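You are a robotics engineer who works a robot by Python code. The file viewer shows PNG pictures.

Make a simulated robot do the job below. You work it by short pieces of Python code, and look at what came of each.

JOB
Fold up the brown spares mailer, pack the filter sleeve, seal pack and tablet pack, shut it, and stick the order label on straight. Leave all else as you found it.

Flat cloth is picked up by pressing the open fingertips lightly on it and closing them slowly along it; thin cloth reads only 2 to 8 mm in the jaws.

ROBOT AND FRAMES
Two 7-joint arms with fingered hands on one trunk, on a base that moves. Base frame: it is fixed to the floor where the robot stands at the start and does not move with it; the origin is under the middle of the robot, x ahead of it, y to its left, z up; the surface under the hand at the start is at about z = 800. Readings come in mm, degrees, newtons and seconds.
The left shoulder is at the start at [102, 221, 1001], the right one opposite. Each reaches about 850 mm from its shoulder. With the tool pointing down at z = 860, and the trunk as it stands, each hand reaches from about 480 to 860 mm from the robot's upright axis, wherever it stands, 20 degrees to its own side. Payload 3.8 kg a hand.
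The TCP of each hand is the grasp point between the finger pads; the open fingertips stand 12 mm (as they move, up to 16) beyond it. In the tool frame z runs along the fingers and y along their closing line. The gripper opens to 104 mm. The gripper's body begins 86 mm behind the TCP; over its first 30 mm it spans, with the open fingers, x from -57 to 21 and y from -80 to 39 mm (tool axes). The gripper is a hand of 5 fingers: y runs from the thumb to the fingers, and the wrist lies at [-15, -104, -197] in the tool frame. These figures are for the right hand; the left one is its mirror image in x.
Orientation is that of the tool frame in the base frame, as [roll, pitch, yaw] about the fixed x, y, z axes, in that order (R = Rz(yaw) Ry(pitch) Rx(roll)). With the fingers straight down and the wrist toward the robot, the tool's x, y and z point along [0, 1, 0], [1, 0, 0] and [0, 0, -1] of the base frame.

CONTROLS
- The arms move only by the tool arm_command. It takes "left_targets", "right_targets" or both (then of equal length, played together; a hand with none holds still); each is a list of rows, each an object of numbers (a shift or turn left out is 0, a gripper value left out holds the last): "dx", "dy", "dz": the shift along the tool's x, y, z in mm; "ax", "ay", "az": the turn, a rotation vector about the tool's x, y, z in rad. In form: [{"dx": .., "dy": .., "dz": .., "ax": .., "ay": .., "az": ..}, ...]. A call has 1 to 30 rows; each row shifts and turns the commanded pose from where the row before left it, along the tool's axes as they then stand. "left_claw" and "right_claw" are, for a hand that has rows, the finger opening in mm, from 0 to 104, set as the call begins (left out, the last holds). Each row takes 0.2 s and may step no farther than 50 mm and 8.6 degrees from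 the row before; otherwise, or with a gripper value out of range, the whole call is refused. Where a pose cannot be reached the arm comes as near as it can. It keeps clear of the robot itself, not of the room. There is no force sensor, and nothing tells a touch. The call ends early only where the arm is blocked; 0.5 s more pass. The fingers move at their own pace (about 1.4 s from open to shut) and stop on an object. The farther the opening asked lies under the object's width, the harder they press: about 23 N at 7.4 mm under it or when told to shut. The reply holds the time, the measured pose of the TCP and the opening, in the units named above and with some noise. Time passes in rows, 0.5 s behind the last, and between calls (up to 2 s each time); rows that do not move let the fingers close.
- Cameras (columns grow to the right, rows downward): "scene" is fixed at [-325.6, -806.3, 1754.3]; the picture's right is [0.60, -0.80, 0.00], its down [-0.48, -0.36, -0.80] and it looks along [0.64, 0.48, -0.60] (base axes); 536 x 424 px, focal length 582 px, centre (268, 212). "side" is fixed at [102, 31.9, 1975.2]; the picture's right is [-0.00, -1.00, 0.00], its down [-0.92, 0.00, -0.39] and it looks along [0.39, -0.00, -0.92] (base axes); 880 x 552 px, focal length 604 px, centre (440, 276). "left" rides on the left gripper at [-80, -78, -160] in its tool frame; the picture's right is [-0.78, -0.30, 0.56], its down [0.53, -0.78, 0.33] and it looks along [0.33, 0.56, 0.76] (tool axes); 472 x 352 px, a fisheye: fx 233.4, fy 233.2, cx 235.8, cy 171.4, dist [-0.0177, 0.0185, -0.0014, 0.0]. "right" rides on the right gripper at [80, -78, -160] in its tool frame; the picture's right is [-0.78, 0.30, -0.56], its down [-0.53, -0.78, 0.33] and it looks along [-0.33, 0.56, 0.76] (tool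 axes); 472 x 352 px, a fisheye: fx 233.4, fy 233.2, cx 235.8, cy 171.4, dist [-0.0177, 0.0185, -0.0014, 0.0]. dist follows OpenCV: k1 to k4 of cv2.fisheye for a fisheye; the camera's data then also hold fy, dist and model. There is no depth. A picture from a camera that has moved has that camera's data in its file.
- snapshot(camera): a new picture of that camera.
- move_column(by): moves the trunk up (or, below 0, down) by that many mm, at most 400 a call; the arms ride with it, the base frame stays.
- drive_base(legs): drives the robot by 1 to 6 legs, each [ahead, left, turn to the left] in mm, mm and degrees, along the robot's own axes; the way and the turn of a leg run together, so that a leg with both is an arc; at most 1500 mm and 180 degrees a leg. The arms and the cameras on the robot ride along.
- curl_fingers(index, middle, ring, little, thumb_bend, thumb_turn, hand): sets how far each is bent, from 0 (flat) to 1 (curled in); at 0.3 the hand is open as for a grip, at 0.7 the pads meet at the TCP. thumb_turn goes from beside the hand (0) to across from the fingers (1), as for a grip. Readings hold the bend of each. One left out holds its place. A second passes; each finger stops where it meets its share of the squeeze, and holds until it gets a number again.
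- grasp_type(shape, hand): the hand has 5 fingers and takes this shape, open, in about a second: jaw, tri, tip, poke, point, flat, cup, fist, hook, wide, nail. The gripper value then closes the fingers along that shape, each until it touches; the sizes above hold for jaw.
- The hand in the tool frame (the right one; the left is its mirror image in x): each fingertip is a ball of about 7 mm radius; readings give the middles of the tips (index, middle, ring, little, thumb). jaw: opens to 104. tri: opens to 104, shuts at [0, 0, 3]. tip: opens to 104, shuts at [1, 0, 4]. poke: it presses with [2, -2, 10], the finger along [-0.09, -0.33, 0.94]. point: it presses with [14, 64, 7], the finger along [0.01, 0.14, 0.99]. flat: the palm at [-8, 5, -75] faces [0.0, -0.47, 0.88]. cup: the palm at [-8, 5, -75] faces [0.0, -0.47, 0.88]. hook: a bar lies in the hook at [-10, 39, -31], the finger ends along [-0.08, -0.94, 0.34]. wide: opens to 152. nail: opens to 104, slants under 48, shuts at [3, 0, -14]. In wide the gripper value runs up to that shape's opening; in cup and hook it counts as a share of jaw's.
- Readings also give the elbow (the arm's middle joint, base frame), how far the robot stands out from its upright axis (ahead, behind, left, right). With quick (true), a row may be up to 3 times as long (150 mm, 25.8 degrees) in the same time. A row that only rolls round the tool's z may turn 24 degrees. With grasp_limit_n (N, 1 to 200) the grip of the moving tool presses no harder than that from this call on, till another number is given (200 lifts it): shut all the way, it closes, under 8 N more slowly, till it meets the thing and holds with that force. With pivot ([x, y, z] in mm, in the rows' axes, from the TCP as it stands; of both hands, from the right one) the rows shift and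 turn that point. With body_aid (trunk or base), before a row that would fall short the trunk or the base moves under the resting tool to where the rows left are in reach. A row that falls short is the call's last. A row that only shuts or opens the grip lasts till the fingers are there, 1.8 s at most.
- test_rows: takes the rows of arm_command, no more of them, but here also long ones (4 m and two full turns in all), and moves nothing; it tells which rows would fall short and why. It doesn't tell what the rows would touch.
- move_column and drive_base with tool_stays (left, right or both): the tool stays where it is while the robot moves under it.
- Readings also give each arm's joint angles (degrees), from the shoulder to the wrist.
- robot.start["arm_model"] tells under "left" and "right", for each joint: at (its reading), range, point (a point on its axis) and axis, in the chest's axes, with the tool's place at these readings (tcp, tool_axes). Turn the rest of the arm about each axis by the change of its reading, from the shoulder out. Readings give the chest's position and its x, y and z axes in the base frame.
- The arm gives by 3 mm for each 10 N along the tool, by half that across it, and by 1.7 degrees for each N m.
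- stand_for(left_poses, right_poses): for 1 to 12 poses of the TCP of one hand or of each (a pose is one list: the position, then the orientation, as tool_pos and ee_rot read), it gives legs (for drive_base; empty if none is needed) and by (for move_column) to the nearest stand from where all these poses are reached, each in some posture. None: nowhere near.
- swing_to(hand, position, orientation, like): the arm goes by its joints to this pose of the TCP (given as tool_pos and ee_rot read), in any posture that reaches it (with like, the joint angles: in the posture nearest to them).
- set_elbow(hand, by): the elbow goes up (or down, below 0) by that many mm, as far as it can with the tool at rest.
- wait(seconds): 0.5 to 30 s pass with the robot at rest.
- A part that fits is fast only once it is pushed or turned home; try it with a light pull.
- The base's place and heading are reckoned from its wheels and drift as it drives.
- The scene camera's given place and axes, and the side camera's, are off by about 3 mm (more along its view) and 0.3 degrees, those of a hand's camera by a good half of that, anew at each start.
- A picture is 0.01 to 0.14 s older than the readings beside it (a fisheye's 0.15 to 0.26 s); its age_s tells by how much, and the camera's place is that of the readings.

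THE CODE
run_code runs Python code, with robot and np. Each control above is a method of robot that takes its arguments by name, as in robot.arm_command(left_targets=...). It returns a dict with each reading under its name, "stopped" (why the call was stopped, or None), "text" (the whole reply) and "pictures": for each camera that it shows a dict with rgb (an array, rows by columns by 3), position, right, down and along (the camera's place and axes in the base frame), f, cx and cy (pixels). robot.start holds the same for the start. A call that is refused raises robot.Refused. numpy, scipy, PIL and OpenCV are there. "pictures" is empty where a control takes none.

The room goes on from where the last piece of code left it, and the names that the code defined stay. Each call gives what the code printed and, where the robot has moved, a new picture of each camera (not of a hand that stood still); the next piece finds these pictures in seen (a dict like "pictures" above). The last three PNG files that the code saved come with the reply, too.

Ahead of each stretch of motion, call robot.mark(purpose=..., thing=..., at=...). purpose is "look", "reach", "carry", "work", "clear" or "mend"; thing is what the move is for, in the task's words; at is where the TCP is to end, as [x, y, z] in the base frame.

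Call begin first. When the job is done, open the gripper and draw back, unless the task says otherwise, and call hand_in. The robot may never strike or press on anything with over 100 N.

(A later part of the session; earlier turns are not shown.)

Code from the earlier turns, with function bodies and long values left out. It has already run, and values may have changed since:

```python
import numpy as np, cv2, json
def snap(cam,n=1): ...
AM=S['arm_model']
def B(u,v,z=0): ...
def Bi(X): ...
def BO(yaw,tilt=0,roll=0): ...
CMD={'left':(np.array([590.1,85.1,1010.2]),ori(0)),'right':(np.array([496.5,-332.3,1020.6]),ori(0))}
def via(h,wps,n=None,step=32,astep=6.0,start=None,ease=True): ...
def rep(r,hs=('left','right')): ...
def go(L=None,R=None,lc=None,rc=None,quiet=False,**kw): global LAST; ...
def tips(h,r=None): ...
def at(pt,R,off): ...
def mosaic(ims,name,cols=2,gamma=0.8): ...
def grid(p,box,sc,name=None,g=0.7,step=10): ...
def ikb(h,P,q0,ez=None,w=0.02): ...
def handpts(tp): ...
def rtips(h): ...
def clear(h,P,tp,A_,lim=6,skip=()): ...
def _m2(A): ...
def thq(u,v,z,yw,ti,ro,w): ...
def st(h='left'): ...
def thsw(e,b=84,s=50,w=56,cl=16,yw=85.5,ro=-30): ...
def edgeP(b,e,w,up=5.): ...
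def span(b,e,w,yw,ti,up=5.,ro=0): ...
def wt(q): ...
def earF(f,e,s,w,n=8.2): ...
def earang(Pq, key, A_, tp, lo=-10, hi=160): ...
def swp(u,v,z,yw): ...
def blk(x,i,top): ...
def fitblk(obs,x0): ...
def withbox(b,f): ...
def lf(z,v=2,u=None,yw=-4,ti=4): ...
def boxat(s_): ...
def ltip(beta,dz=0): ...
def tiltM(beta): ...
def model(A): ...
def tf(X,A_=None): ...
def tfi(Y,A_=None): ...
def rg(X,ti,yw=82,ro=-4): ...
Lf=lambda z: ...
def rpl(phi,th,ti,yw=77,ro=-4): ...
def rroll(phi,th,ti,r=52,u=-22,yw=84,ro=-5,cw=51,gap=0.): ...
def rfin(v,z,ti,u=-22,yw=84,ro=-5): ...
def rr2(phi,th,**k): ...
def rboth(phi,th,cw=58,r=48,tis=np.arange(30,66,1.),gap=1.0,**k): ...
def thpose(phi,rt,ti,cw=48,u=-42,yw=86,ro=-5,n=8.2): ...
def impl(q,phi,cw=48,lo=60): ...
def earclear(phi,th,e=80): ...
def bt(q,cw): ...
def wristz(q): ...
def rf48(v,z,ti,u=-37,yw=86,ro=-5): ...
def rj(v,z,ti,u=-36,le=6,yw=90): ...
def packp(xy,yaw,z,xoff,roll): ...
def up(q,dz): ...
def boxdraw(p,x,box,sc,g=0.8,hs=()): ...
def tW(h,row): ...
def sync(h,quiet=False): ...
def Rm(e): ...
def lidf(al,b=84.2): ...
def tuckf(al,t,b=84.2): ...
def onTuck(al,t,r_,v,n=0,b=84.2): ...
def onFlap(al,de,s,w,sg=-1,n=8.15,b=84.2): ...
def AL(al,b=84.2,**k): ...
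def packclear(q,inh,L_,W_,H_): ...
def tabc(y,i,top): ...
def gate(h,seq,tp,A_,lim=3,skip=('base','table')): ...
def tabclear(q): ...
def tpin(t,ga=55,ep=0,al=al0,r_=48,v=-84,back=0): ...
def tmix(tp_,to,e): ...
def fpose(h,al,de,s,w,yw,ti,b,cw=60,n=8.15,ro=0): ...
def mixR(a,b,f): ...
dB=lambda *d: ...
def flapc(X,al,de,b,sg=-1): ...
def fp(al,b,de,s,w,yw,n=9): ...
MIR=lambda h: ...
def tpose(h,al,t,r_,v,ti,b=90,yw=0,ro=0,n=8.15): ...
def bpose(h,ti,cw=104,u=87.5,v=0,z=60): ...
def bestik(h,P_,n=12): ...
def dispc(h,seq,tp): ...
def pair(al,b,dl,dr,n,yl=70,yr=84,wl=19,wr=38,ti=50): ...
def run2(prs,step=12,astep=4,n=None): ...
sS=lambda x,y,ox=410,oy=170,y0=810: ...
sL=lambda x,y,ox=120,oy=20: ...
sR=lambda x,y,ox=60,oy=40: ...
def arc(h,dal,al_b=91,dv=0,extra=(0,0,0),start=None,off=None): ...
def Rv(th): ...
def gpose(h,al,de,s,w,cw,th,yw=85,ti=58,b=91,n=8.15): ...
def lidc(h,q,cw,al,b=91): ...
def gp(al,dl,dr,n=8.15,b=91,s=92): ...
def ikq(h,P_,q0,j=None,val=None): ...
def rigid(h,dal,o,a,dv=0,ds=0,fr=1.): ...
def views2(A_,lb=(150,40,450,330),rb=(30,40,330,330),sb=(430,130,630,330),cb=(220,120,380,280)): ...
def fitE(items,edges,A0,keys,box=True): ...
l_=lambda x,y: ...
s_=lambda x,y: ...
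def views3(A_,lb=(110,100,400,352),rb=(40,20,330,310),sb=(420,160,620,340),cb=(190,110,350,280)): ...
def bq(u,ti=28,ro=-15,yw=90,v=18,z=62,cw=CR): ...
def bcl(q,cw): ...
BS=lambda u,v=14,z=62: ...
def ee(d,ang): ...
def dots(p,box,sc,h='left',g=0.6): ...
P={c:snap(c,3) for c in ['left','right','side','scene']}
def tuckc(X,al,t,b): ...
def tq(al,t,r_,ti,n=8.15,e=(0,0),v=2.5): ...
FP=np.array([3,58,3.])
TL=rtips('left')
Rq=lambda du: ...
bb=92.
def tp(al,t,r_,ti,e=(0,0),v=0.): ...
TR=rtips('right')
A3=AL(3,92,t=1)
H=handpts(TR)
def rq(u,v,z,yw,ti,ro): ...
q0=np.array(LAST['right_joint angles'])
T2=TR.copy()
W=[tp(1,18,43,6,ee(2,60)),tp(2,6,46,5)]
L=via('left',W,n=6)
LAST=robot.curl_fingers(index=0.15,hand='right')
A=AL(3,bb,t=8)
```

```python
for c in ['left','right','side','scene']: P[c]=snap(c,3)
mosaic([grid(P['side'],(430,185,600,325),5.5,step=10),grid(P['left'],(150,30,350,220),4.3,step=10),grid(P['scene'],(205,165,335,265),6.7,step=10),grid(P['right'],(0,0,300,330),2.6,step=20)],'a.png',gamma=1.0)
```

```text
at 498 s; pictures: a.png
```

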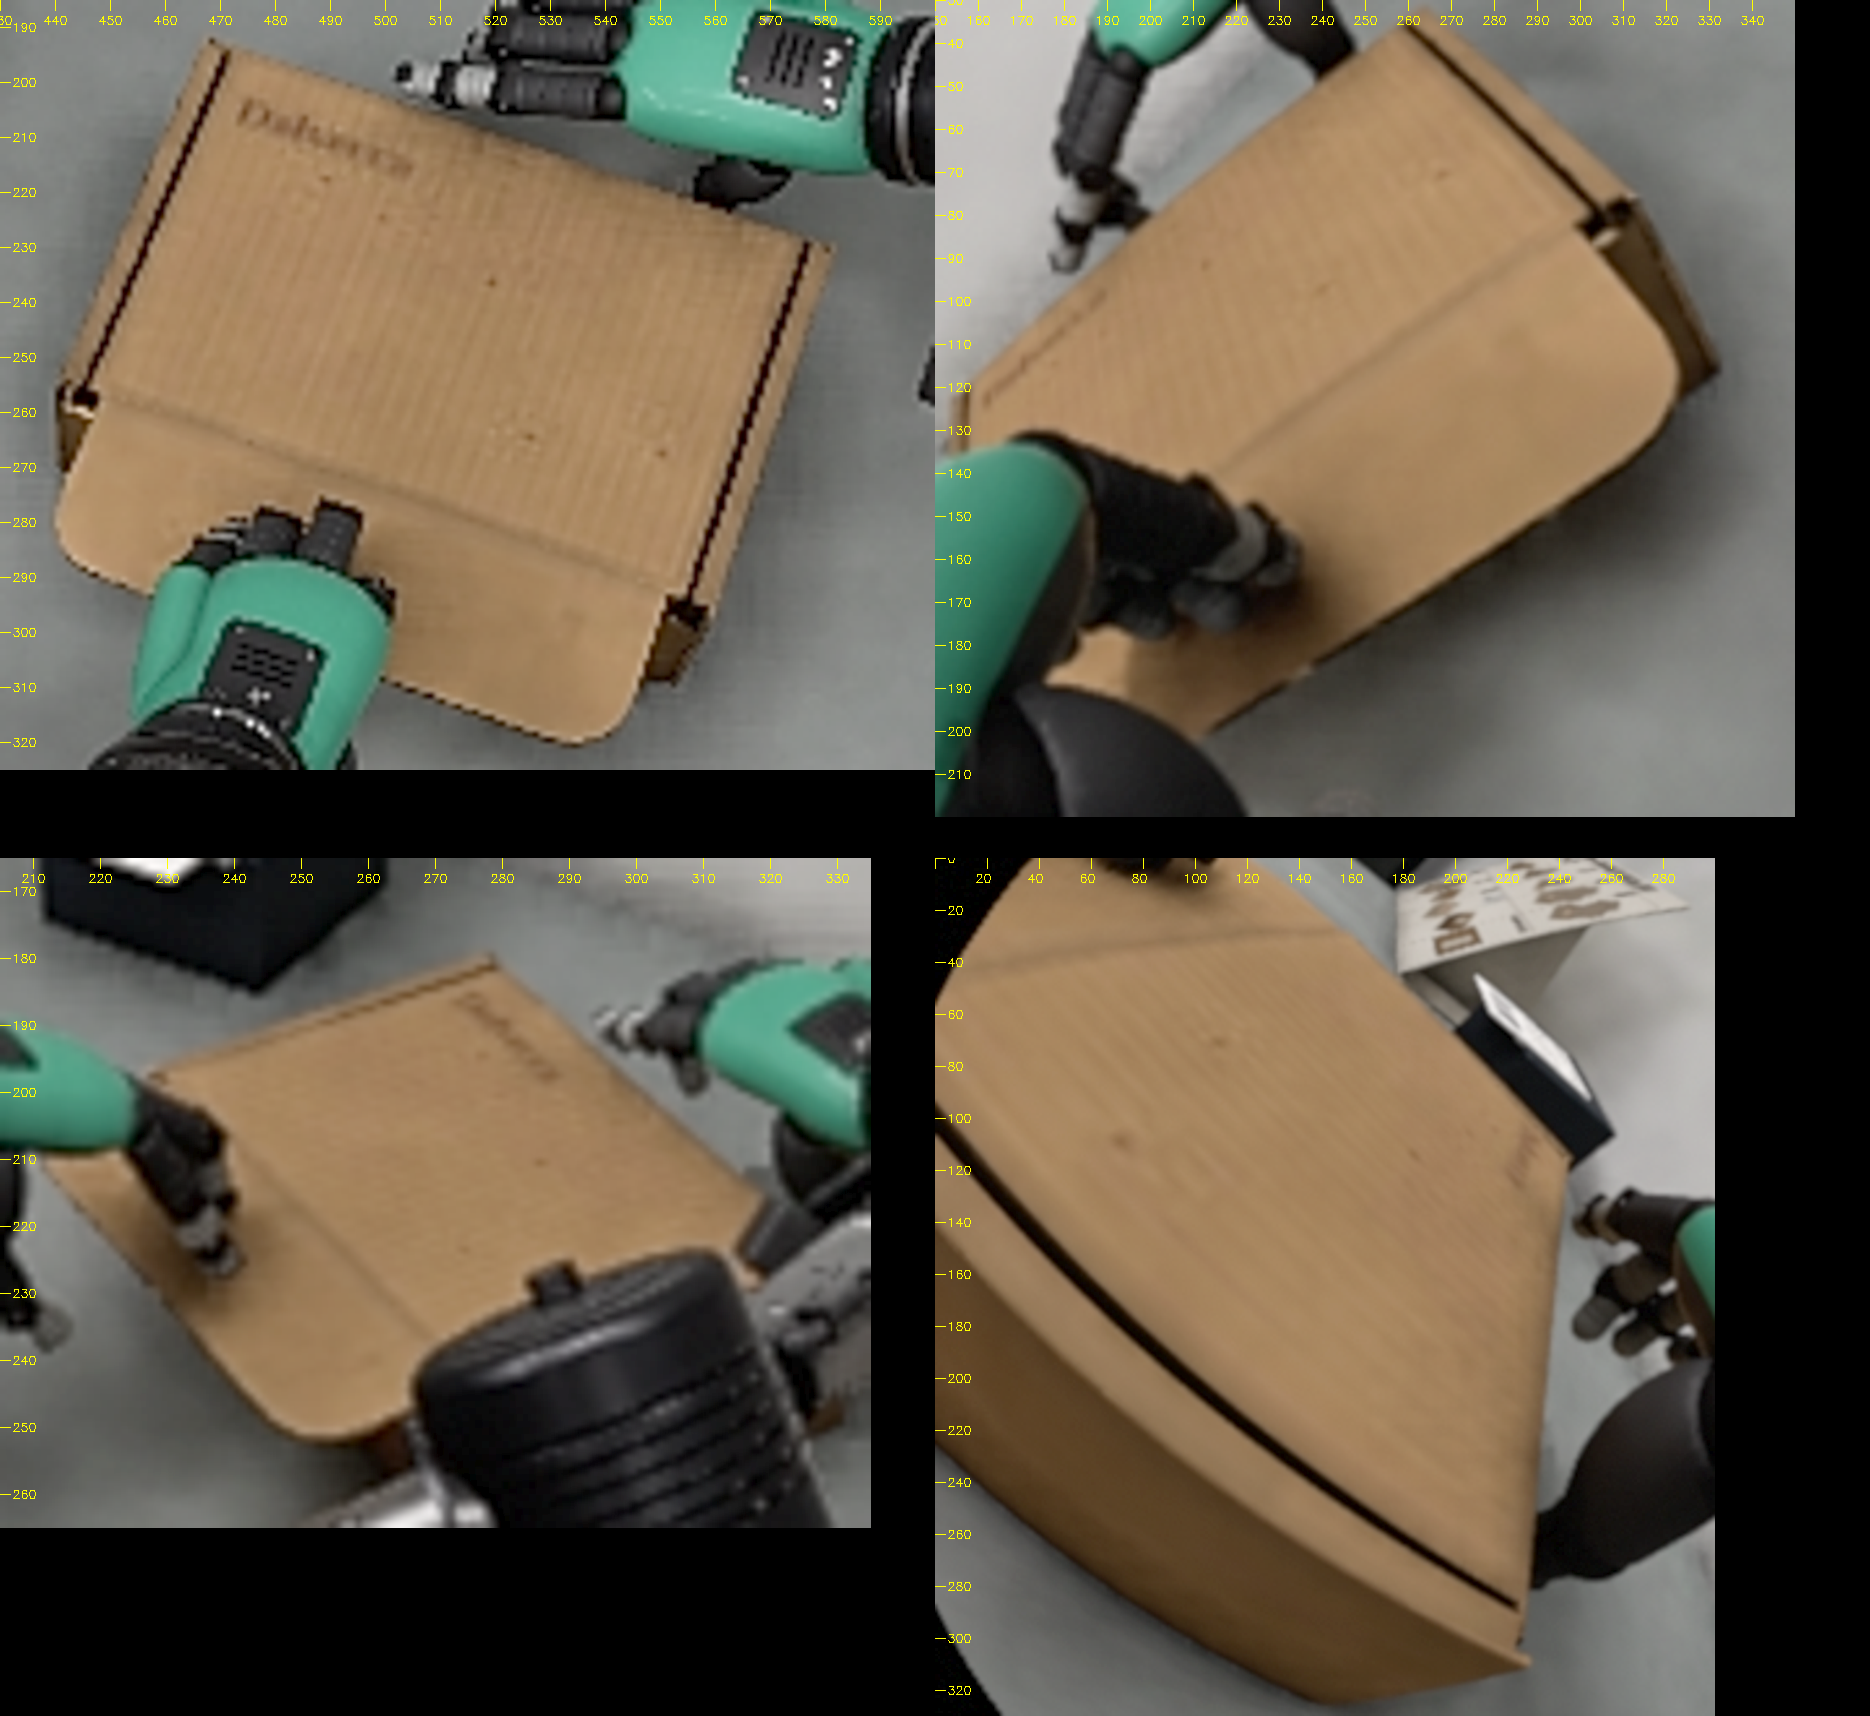

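```python
ps,pl,pc_,pr=P['side'],P['left'],P['scene'],P['right']
it=[((ps,552.5,309.3),'f',0),((ps,558,297.2),'f',1),((ps,440.5,258),'f',2),((ps,554.3,293.5),'l',1),((ps,445.8,255.3),'l',2),((ps,575.8,228.7),'l',0),((ps,471.5,194),'l',3),((pl,332,115.5),'f',0),((pl,313,80.5),'f',1),((pl,301,81.5),'l',1),((pl,258.5,36),'l',0),((pr,223,285),'l',0),((pr,243,118),'l',3)]
ed=[((ps,510,312),'t',3,4),((ps,528,318.6),'t',3,4),((ps,452,291.5),'t',3,4),((pl,280,156.5),'t',3,4),((pl,240,182.7),'t',3,4),((pl,300,143.5),'t',3,4),((pc_,230,232.5),'t',3,4),((pc_,240,243),'t',3,4),((pr,100,31.5),'l',1,2),((pr,40,39),'l',1,2),((pl,260,108.3),'l',1,2),((pc_,258,227),'l',1,2)]
A=fitE(it,ed,AL(1,bb,t=1),['b','f','l','t'])
st('left');st('right')
al=180-A['b']-A['l']
print([tuckc(x,al,A['t'],A['b']) for x in tips('left')[:3]],model(A)['f'].round(1)[1],model(A)['l'].round(1)[:2])
T2=rtips('right');q0=np.array(LAST['right_joint angles'])
print('now',clear('right',CMD['right'],T2,A,10))
for u,v,z,yw,ti,ro in [(88,0,56,104,24,-10),(87,-5,55,105,24,-10),(87,-5,54,104,24,-7),(87,-10,55,104,22,-8),(87,-20,55,104,22,-8)]:
    p=rq(u,v,z,yw,ti,ro);q,e,el=ikb('right',p,q0)
    Tb=np.array([Bi(p[0]+p[1]@t) for t in T2])
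    print((yw,ti,ro),'idx',Tb[0].round(0),'th',Tb[4].round(0),'q',q.round(0),round(e,1),el.round(0),'\n    ',[c for c in clear('right',p,T2,A,6) if c[1]!='b' or c[2][:2]!='ix'][:9],'|',[c for c in clear('right',p,T2,AL(30,92,t=90),6) if c[1] in 'lt'][:4])
```

```text
[ 640.4 -114.6  800. ] -21.4 {'b': 92.2, 'f': 85.2, 'l': 87.2, 't': 1.2} alpha 0.6 res [-1.6 -0.4 -1.7  1.8  0.8  0.2 -0.8 -0.   1.   0.4 -0.3  0.1  1.4  0.3 -2.3  1.4 -1.4 -0.2 -0.2 -1.7 -1.4 -0.2 -0.2  3.  -1.  -1.2 -1.2 -1.1 -0.5  0.1  0.4  0.2  0.  -0.5 -0.4  0.6  0.   0.2]
left idx [-120.5   -9.1   85.8] mid [-119.2    8.1   85.7] ring [-116.6   26.1   90. ] th [-188.2   -3.9   79.3] bend [0.3, 0.3, 0.28, 0.3, 0.68, 1.0]
right idx [84.3 43.4 82.4] mid [107.5  18.5  63.4] ring [122.6  18.3  70. ] th [105.3 -64.9  25.1] bend [0.16, 0.41, 0.4, 0.41, 0.4, 0.99]
[array([43.6, 11.2]), array([42.3, 11.1]), array([39.6, 15.4])] [ -85.1 -120.3   73. ] [[  76.2 -111.7   73.4]
 [ -76.8 -111.7   75. ]]
now [(5.4, 'b', 'ixT'), (5.4, 'l', 'ixT'), (7.3, 'b', 'th1'), (7.3, 'l', 'th1')]
(104, 24, -10) idx [62. 21. 75.] th [ 97. -83.  18.] q [-54. 144.  46.  54.   9.  61.  75.] 0.0 [ 345. -375. 1059.] 
     [(-5.6, 'l', 'ixT'), (0.2, 'b', 'miT'), (0.2, 'l', 'miT'), (0.6, 'b', 'th1'), (0.6, 'l', 'th1'), (1.6, 'b', 'mi2'), (1.6, 'l', 'mi2'), (2.6, 'iR', 'th1'), (3.2, 'l', 'ix2')] | [(-8.2, 'l', 'ixT'), (-4.8, 'l', 'ix2'), (-0.0, 'l', 'miT'), (0.3, 'l', 'th1')]
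(105, 24, -10) idx [60. 16. 74.] th [ 98. -88.  17.] q [-55. 144.  46.  53.   9.  63.  74.] 0.0 [ 346. -375. 1057.] 
     [(-6.7, 'l', 'ixT'), (-0.9, 'b', 'miT'), (-0.9, 'l', 'miT'), (0.2, 'b', 'mi2'), (0.2, 'l', 'mi2'), (0.9, 'sR', 'th1'), (1.1, 'b', 'th1'), (1.1, 'l', 'th1'), (1.5, 'iR', 'th1')] | [(-8.5, 'l', 'ixT'), (-6.1, 'l', 'ix2'), (-1.2, 'l', 'miT'), (0.0, 'l', 'mi2')]
(104, 24, -7) idx [61. 16. 74.] th [ 96. -88.  16.] q [-56. 146.  46.  49.  10.  66.  76.] 0.0 [ 351. -367. 1053.] 
     [(-6.7, 'l', 'ixT'), (-0.1, 'b', 'miT'), (-0.1, 'l', 'miT'), (0.7, 'b', 'mi2'), (0.7, 'l', 'mi2'), (2.2, 'sR', 'th1'), (2.3, 'l', 'ix2'), (2.5, 'b', 'th1'), (2.5, 'l', 'th1')] | [(-9.0, 'l', 'ixT'), (-5.4, 'l', 'ix2'), (-0.4, 'l', 'miT'), (0.4, 'l', 'mi2')]
(104, 22, -8) idx [61. 12. 74.] th [ 97. -94.  20.] q [-53. 145.  44.  52.   8.  64.  77.] 0.0 [ 347. -372. 1062.] 
     [(-7.0, 'l', 'ixT'), (-0.5, 'b', 'miT'), (-0.5, 'l', 'miT'), (-0.1, 'sR', 'th1'), (0.8, 'b', 'mi2'), (0.8, 'l', 'mi2'), (2.3, 'b', 'th1'), (2.5, 'iR', 'th1'), (2.7, 'l', 'ix2')] | [(-9.0, 'l', 'ixT'), (-5.3, 'l', 'ix2'), (-0.7, 'l', 'miT'), (0.6, 'l', 'mi2')]
(104, 22, -8) idx [61.  2. 74.] th [  97. -104.   20.] q [-53. 144.  44.  53.   8.  65.  76.] 0.0 [ 343. -377. 1062.] 
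     [(-7.0, 'l', 'ixT'), (-0.8, 'sR', 'th1'), (-0.5, 'b', 'miT'), (-0.5, 'l', 'miT'), (0.8, 'b', 'mi2'), (0.8, 'l', 'mi2'), (2.6, 'sR', 'th2'), (2.7, 'l', 'ix2'), (3.5, 'b', 'th1')] | [(-9.0, 'l', 'ixT'), (-5.3, 'l', 'ix2'), (-0.7, 'l', 'miT'), (0.6, 'l', 'mi2')]
at 498 s; pictures: none, as the robot has not moved
```

```python
bb=92.2
RH=lambda u=88,z=56:rq(u,5,z,104,24,-9)
R=via('right',[rq(101,14,71,97,24,-10),rq(92,7,72,103,24,-9),RH(89.5,64),RH(88,56)],n=7)
print([(Bi(p[0]+p[1]@T2[0]).round(0).tolist(),clear('right',p,T2,A,3)[:2]) for p in R])
L=via('left',[tp(0.6,1.2,57,5,v=2.)],n=3)
robot.mark(purpose='reach',thing='mailer (hold its back down)',at=[float(x) for x in R[-1][0]])
go(R=R)
robot.mark(purpose='work',thing='tuck flap of the mailer',at=[float(x) for x in L[-1][0]])
go(L=L);rep(LAST,['right']);st('left');st('right');print(rtips('right')[:2])
for c in ['left','right','side','scene']: P[c]=snap(c,2)
views3(A,lb=(110,10,380,280))
```

```text
[([80.0, 40.0, 88.0], []), ([76.0, 37.0, 90.0], []), ([72.0, 34.0, 91.0], []), ([69.0, 31.0, 91.0], []), ([65.0, 28.0, 90.0], []), ([63.0, 26.0, 81.0], [(0.7, 'l', 'ixT'), (2.8, 'b', 'miT')]), ([62.0, 26.0, 75.0], [(-5.3, 'l', 'ixT'), (0.6, 'b', 'miT')])]
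t 500.1 stopped: None
  right box [ 88.  -37.7  40.5] err [ 1.1 -0.3  1. ] rot err [ 0.4 -0.2 -0.4] w 114.4 q [-55 146  46  52  10  62  75] elb [ 347 -370 1055]
t 502.0 stopped: None
  left box [-191.1   -1.5   83.2] err [ 0.6 -0.7  0.3] rot err [ 0.1 -0.3  0.2] w 52.5 q [129  30 -95 126  66 -75  82] elb [ 353  340 1096]
t 502.0 stopped: None
  right box [ 88.2 -37.4  40.9] err [ 1.4 -0.   1.4] rot err [ 0.7 -0.2 -0.3] w 113.2 q [-55 146  46  52  10  62  75] elb [ 347 -370 1055]
left idx [-132.4   -7.6   86.4] mid [-131.7    9.4   84.1] ring [-127.8   27.5   90.7] th [-200.    -1.2   79.7] bend [0.3, 0.3, 0.28, 0.3, 0.68, 1.0]
right idx [60.4 29.3 81.9] mid [89.1  6.6 58.7] ring [104.6   7.1  64.3] th [ 98.2 -76.6  18.8] bend [0.12, 0.4, 0.4, 0.41, 0.42, 0.98]
[[  9.8  82.   -9.1]
 [-10.9  46.    3.4]]
at 502 s; pictures: scene, right, left, side, a.png
```

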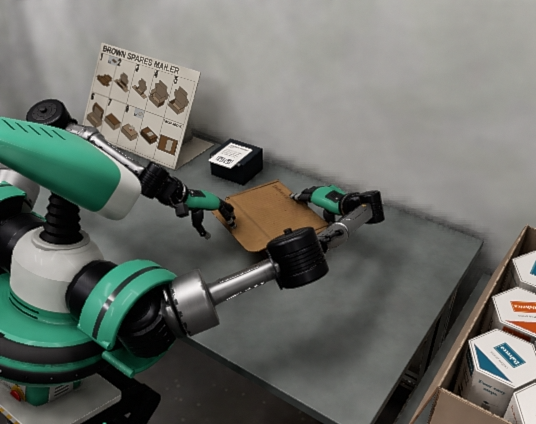

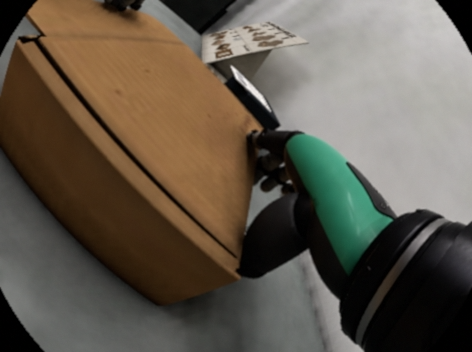

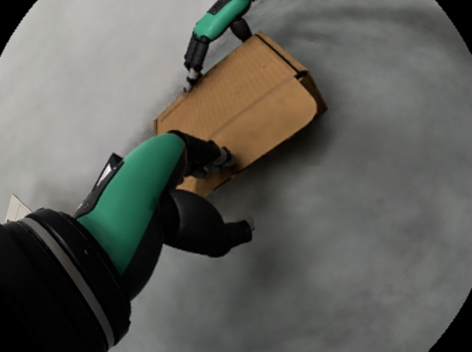

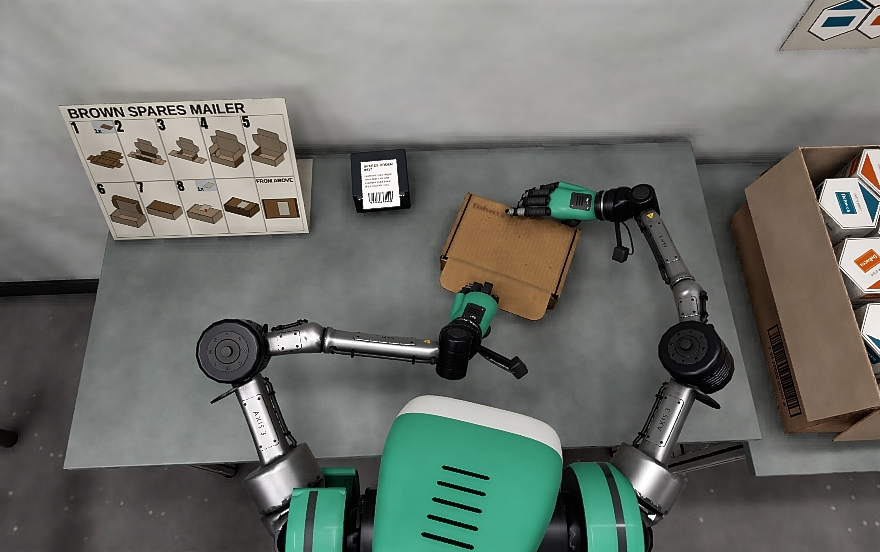

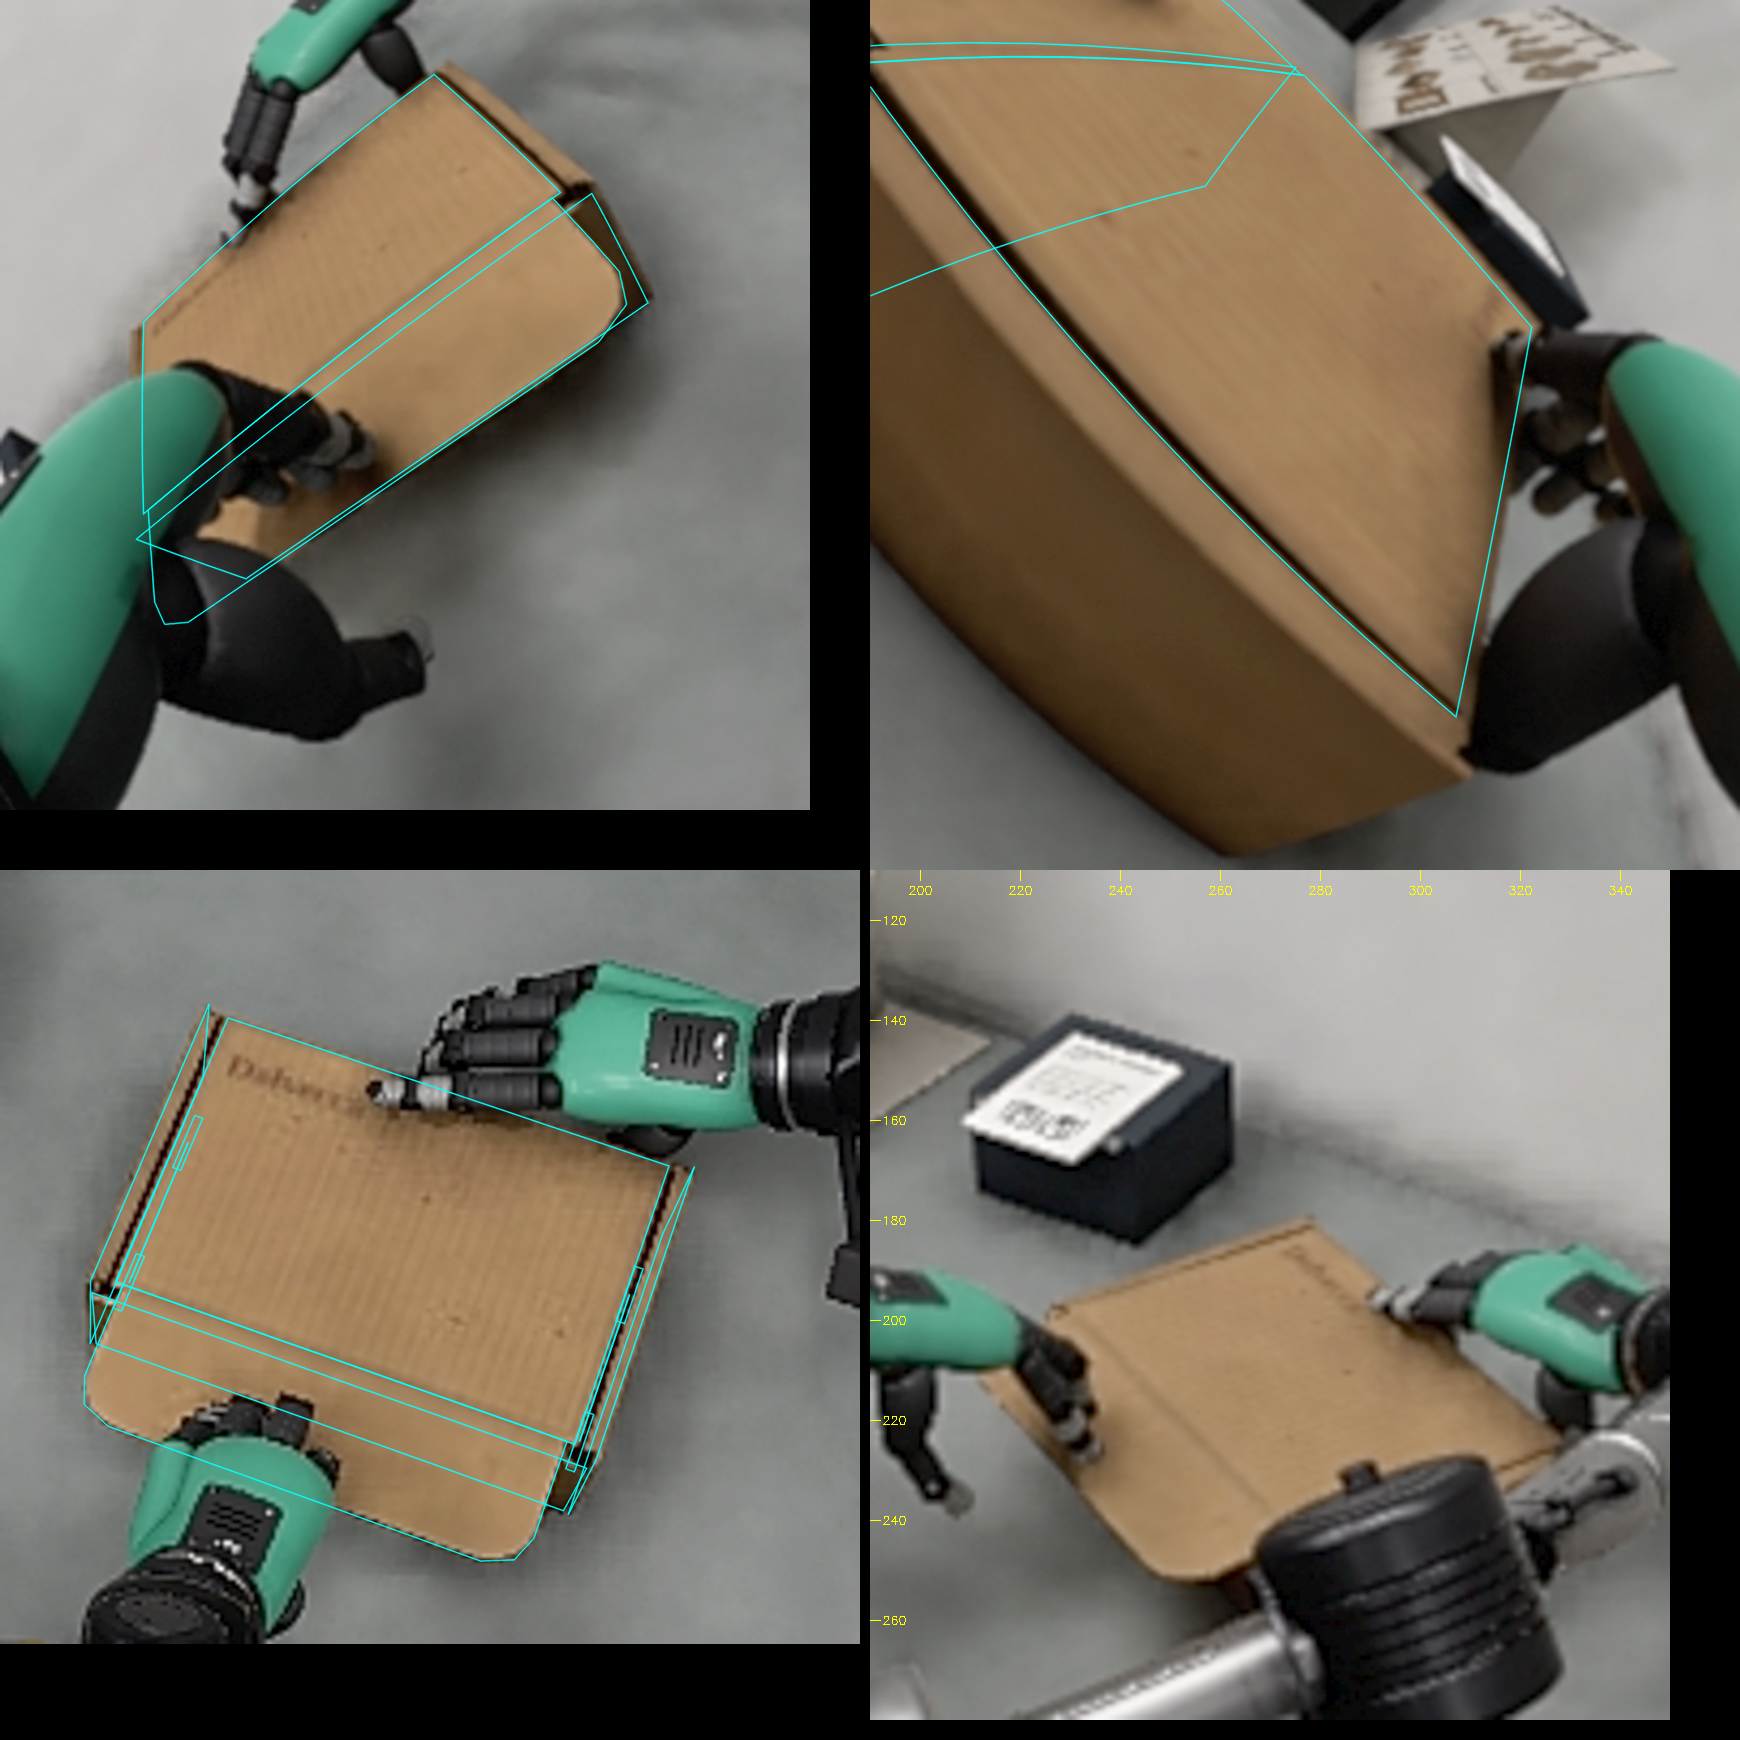

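```python
W=[tp(1,8,54.5,5,ee(1.5,70),1.),tp(1,16,53.5,5,ee(3,60),1.),tp(1.6,27,52,6,ee(4.5,50),1.),tp(2.7,39,50.5,8,ee(6,40),1.)]
L=via('left',W,n=12,ease=False)
R=via('right',[RH(87.5,52)],n=3)
print([Bi(p[0]+p[1]@FP).round(0).tolist() for p in L])
robot.mark(purpose='work',thing='tuck flap of the mailer',at=[float(x) for x in L[-1][0]])
go(L=L,R=R);st('left');st('right');print(rtips('left')[:3],rtips('right')[:2])
for c in ['left','right','side','scene']: P[c]=snap(c,2)
A=AL(2.7,bb,t=39);views3(A,lb=(110,10,380,280),rb=(0,0,310,310))
```

```text
[[-133.0, 1.0, 82.0], [-132.0, 1.0, 79.0], [-131.0, 1.0, 76.0], [-131.0, 1.0, 73.0], [-130.0, 1.0, 70.0], [-129.0, 1.0, 68.0], [-128.0, 1.0, 65.0], [-126.0, 1.0, 63.0], [-125.0, 1.0, 61.0], [-123.0, 1.0, 59.0], [-121.0, 1.0, 57.0], [-119.0, 1.0, 55.0]]
t 504.9 stopped: None
  left box [-178.    -3.5   51.9] err [-1.6 -1.   1.6] rot err [-0.1 -0.4 -0. ] w 52.5 q [126  29 -99 126  56 -72  86] elb [ 362  336 1077]
  right box [ 86.5 -38.   39.3] err [ 0.  -0.2  3.8] rot err [ 0.6 -0.  -0. ] w 114.5 q [-55 146  46  51  10  63  75] elb [ 352 -368 1055]
left idx [-119.5   -9.8   58.4] mid [-116.4    6.4   57.7] ring [-115.1   25.3   62.8] th [-186.6   -3.2   47.9] bend [0.3, 0.28, 0.28, 0.3, 0.68, 1.0]
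right idx [60.  28.  82.5] mid [88.7  7.1 56.9] ring [102.7   6.6  62.5] th [ 96.7 -77.2  17.2] bend [0.13, 0.4, 0.4, 0.41, 0.43, 0.98]
[[  6.3  58.8   2.1]
 [ -9.9  61.8   3.3]
 [-28.8  63.8  -1.6]] [[  8.2  82.  -11.3]
 [-12.5  46.7   4. ]]
at 505 s; pictures: scene, left, side, a.png
```

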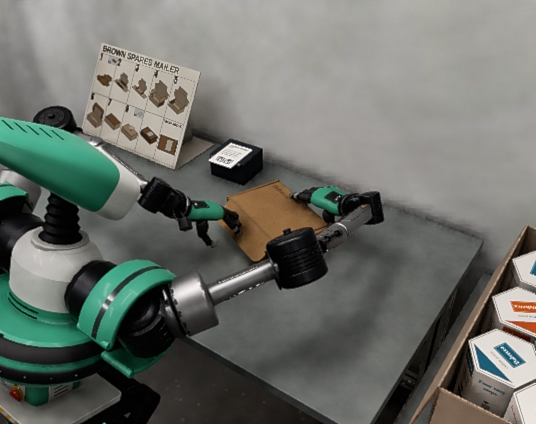

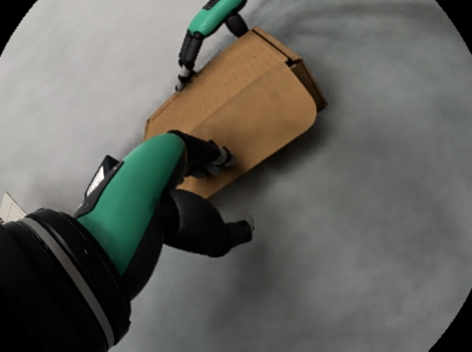

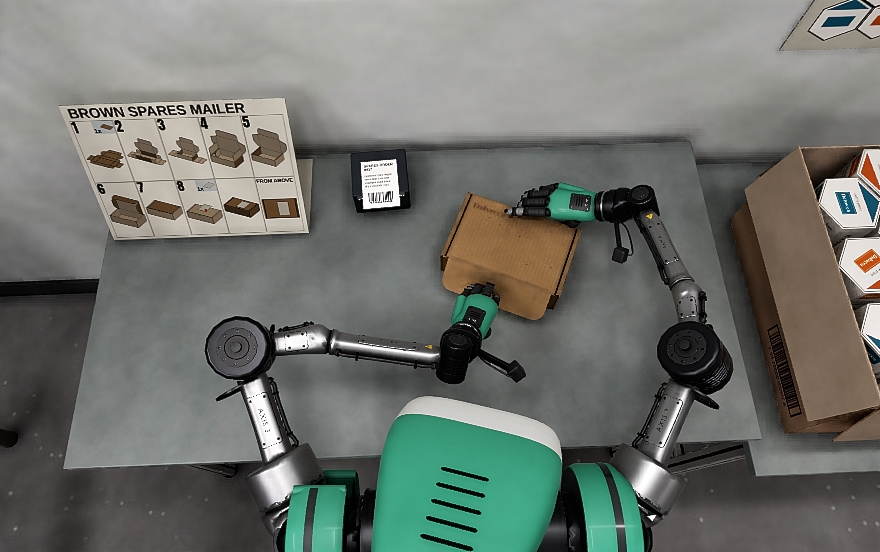

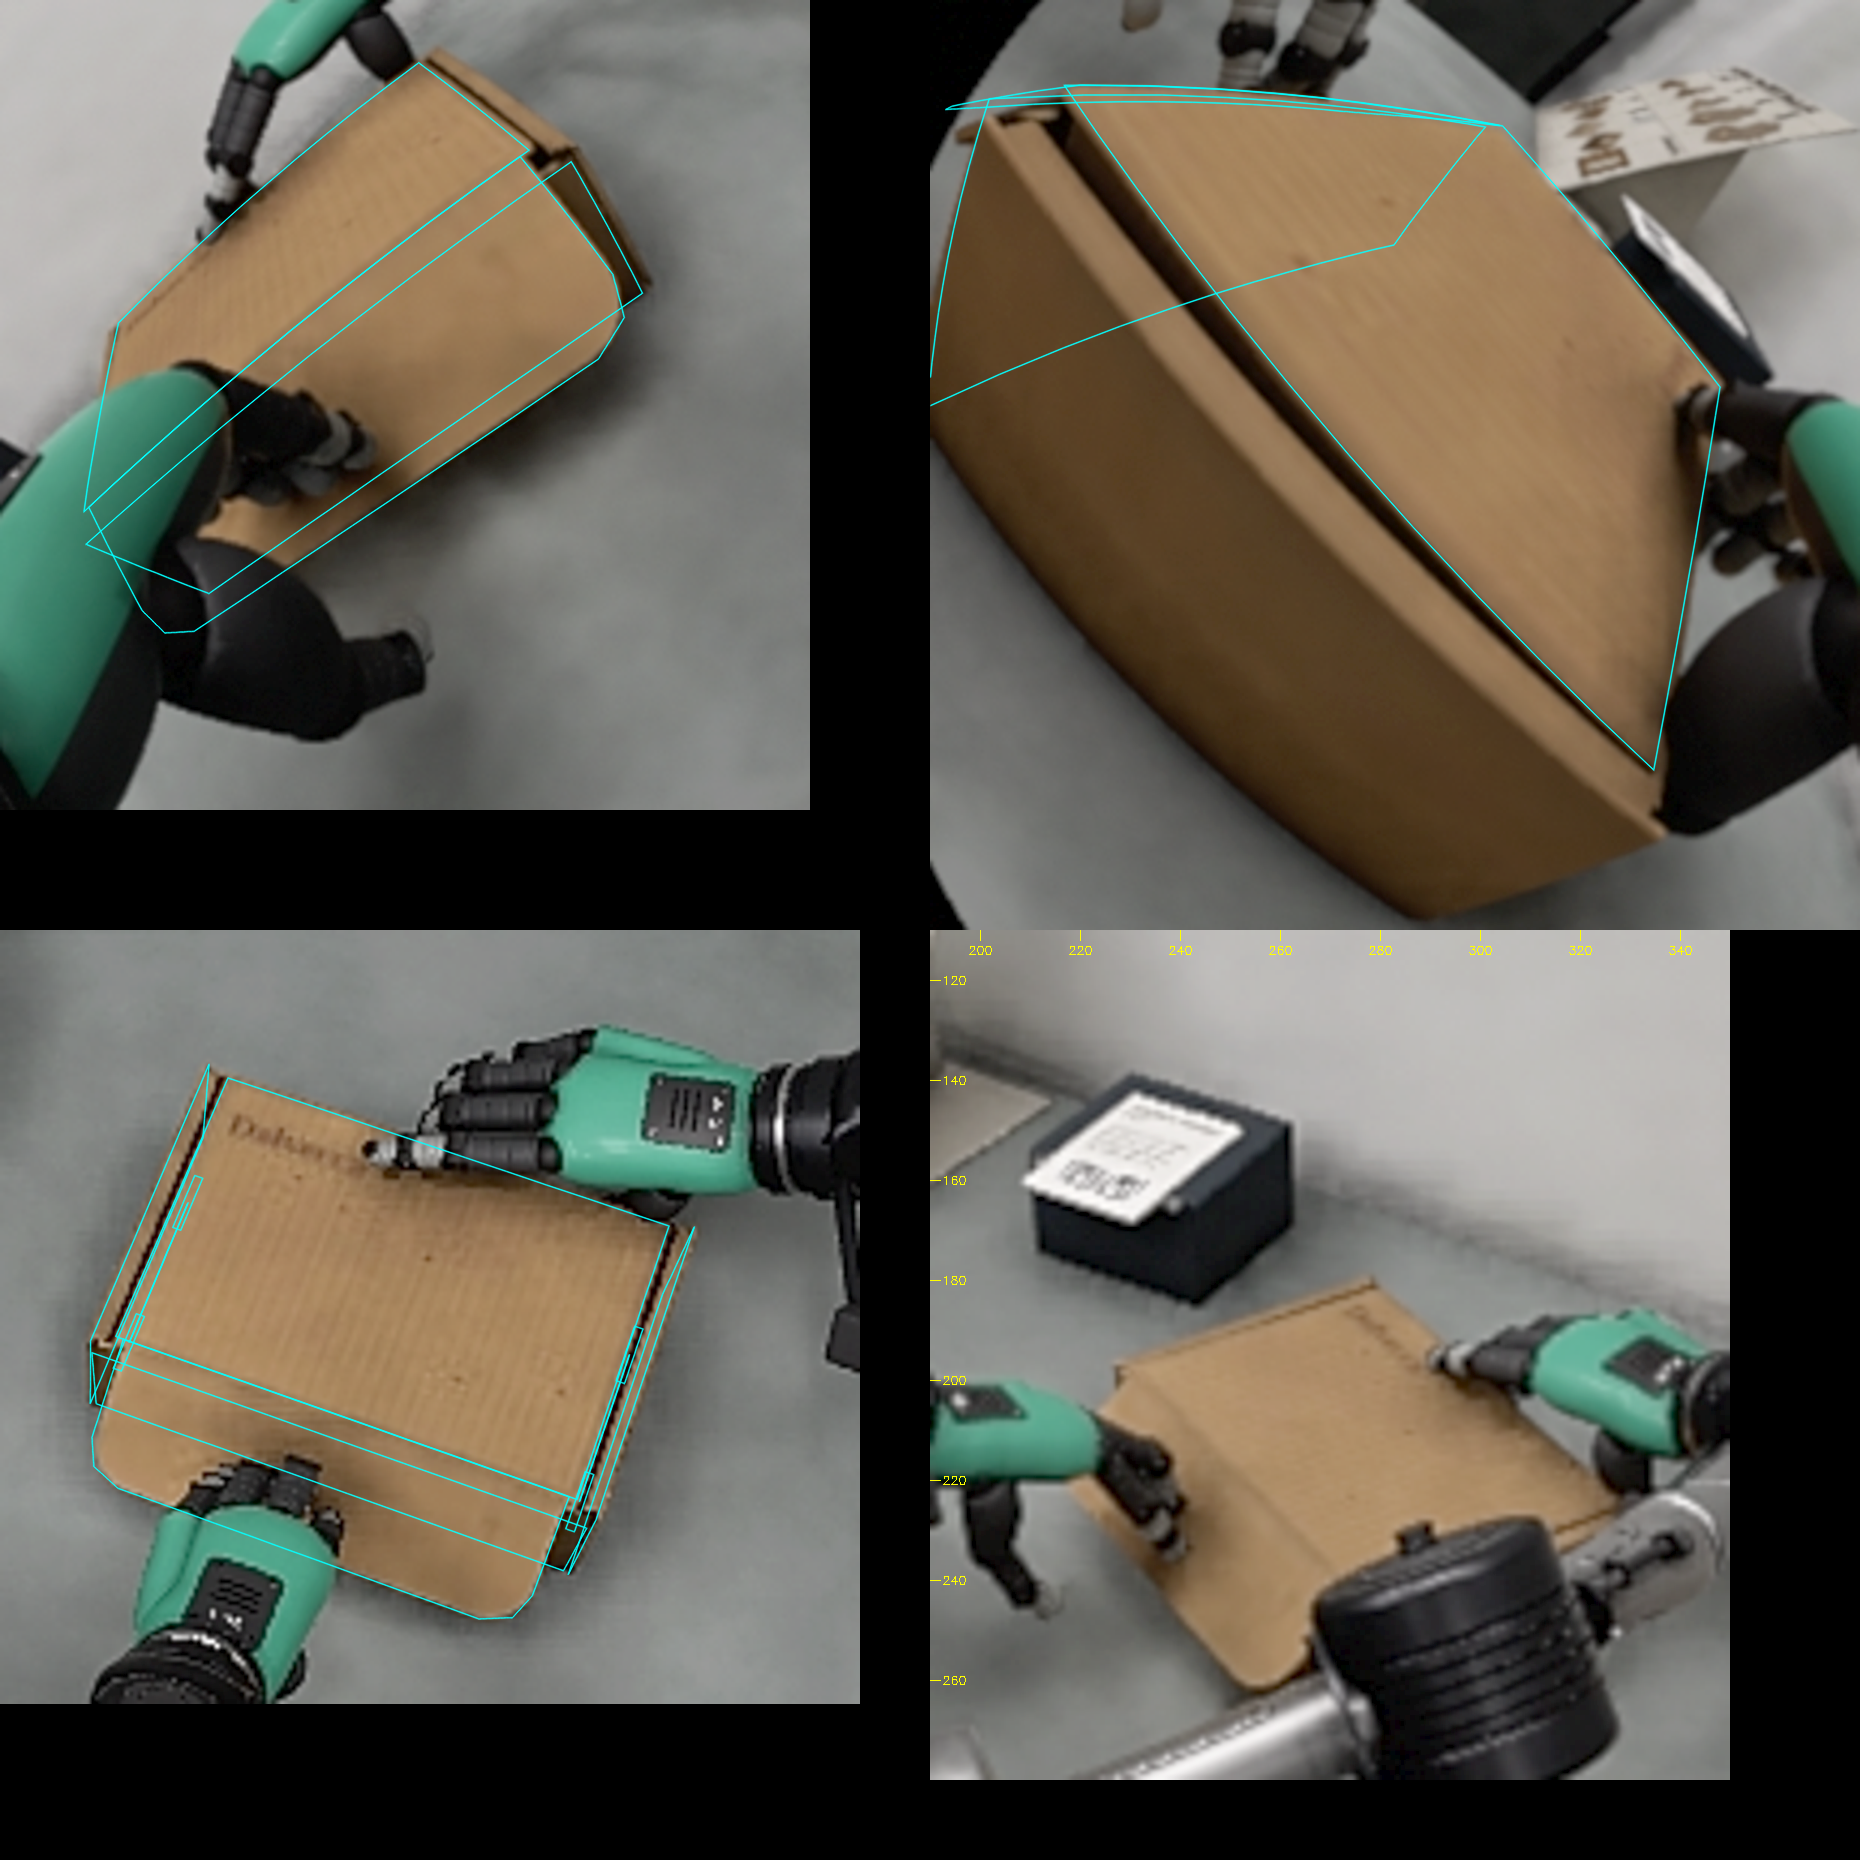

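```python
print([tuckc(x,2.7,39,bb) for x in tips('left')[:3]])
NN=8.5
W=[tp(3.8,49,51,10,ee(3.5,35),1.),tp(5.5,59,50,14,ee(4.5,20),1.),tp(8,68,49.5,19,ee(5.5,5),1.),tp(12,76,49.5,24,ee(6,0),1.)]
L=via('left',W,n=11,ease=False)
print(Bi(CMD['left'][0]+CMD['left'][1]@FP).round(0),[Bi(p[0]+p[1]@FP).round(0).tolist() for p in L])
print([clear('left',p,TL,AL(12,bb,t=76),10,skip=('t',)) for p in L[-3:]])
robot.mark(purpose='work',thing='tuck flap of the mailer',at=[float(x) for x in L[-1][0]])
go(L=L);rep(LAST,['right']);st('left');st('right');print(rtips('left')[:3],rtips('right')[:2])
for c in ['left','right','side','scene']: P[c]=snap(c,2)
A=AL(12,bb,t=76);views3(A,lb=(110,10,380,280),rb=(0,0,310,310))
```

```text
[array([47.7,  7.4]), array([45.6,  5. ]), array([41.6,  8.4])]
[-119.    1.   55.] [[-117.0, 1.0, 52.0], [-114.0, 1.0, 51.0], [-111.0, 1.0, 51.0], [-109.0, 1.0, 51.0], [-107.0, 1.0, 52.0], [-105.0, 1.0, 54.0], [-103.0, 1.0, 55.0], [-101.0, 1.0, 56.0], [-100.0, 1.0, 59.0], [-98.0, 1.0, 61.0], [-97.0, 1.0, 64.0]]
[[(3.2, 'f', 'riT'), (6.2, 'f', 'miT'), (8.5, 'f', 'ixT')], [(1.6, 'f', 'riT'), (4.5, 'f', 'miT'), (6.8, 'f', 'ixT')], [(0.1, 'f', 'riT'), (2.9, 'f', 'miT'), (5.2, 'f', 'ixT')]]
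t 507.6 stopped: None
  left box [-154.9   -3.4   46.8] err [-4.2  0.1  3.2] rot err [-0.1 -0.3 -0.1] w 52.0 q [ 122   29 -105  131   30  -73   97] elb [ 365  338 1062]
t 507.6 stopped: None
  right box [ 87.9 -38.5  41. ] err [ 1.1 -1.2  5.5] rot err [ 0.5 -0.1 -0.4] w 113.7 q [-55 146  46  51  10  63  75] elb [ 352 -368 1055]
left idx [-100.8  -10.3   67.8] mid [-101.5    8.8   67.6] ring [-98.   24.9  72.6] th [-162.1   -3.1   40.6] bend [0.31, 0.32, 0.28, 0.3, 0.68, 1.0]
right idx [61.5 28.  82. ] mid [90.1  4.7 58.3] ring [104.4   6.   64.2] th [ 97.8 -77.8  19. ] bend [0.13, 0.41, 0.4, 0.41, 0.43, 0.99]
[[  6.8  58.    3.2]
 [-12.3  57.3   3. ]
 [-28.4  62.5  -0.1]] [[  8.7  81.5  -9.3]
 [-11.9  44.9   3.4]]
at 508 s; pictures: scene, left, side, a.png
```

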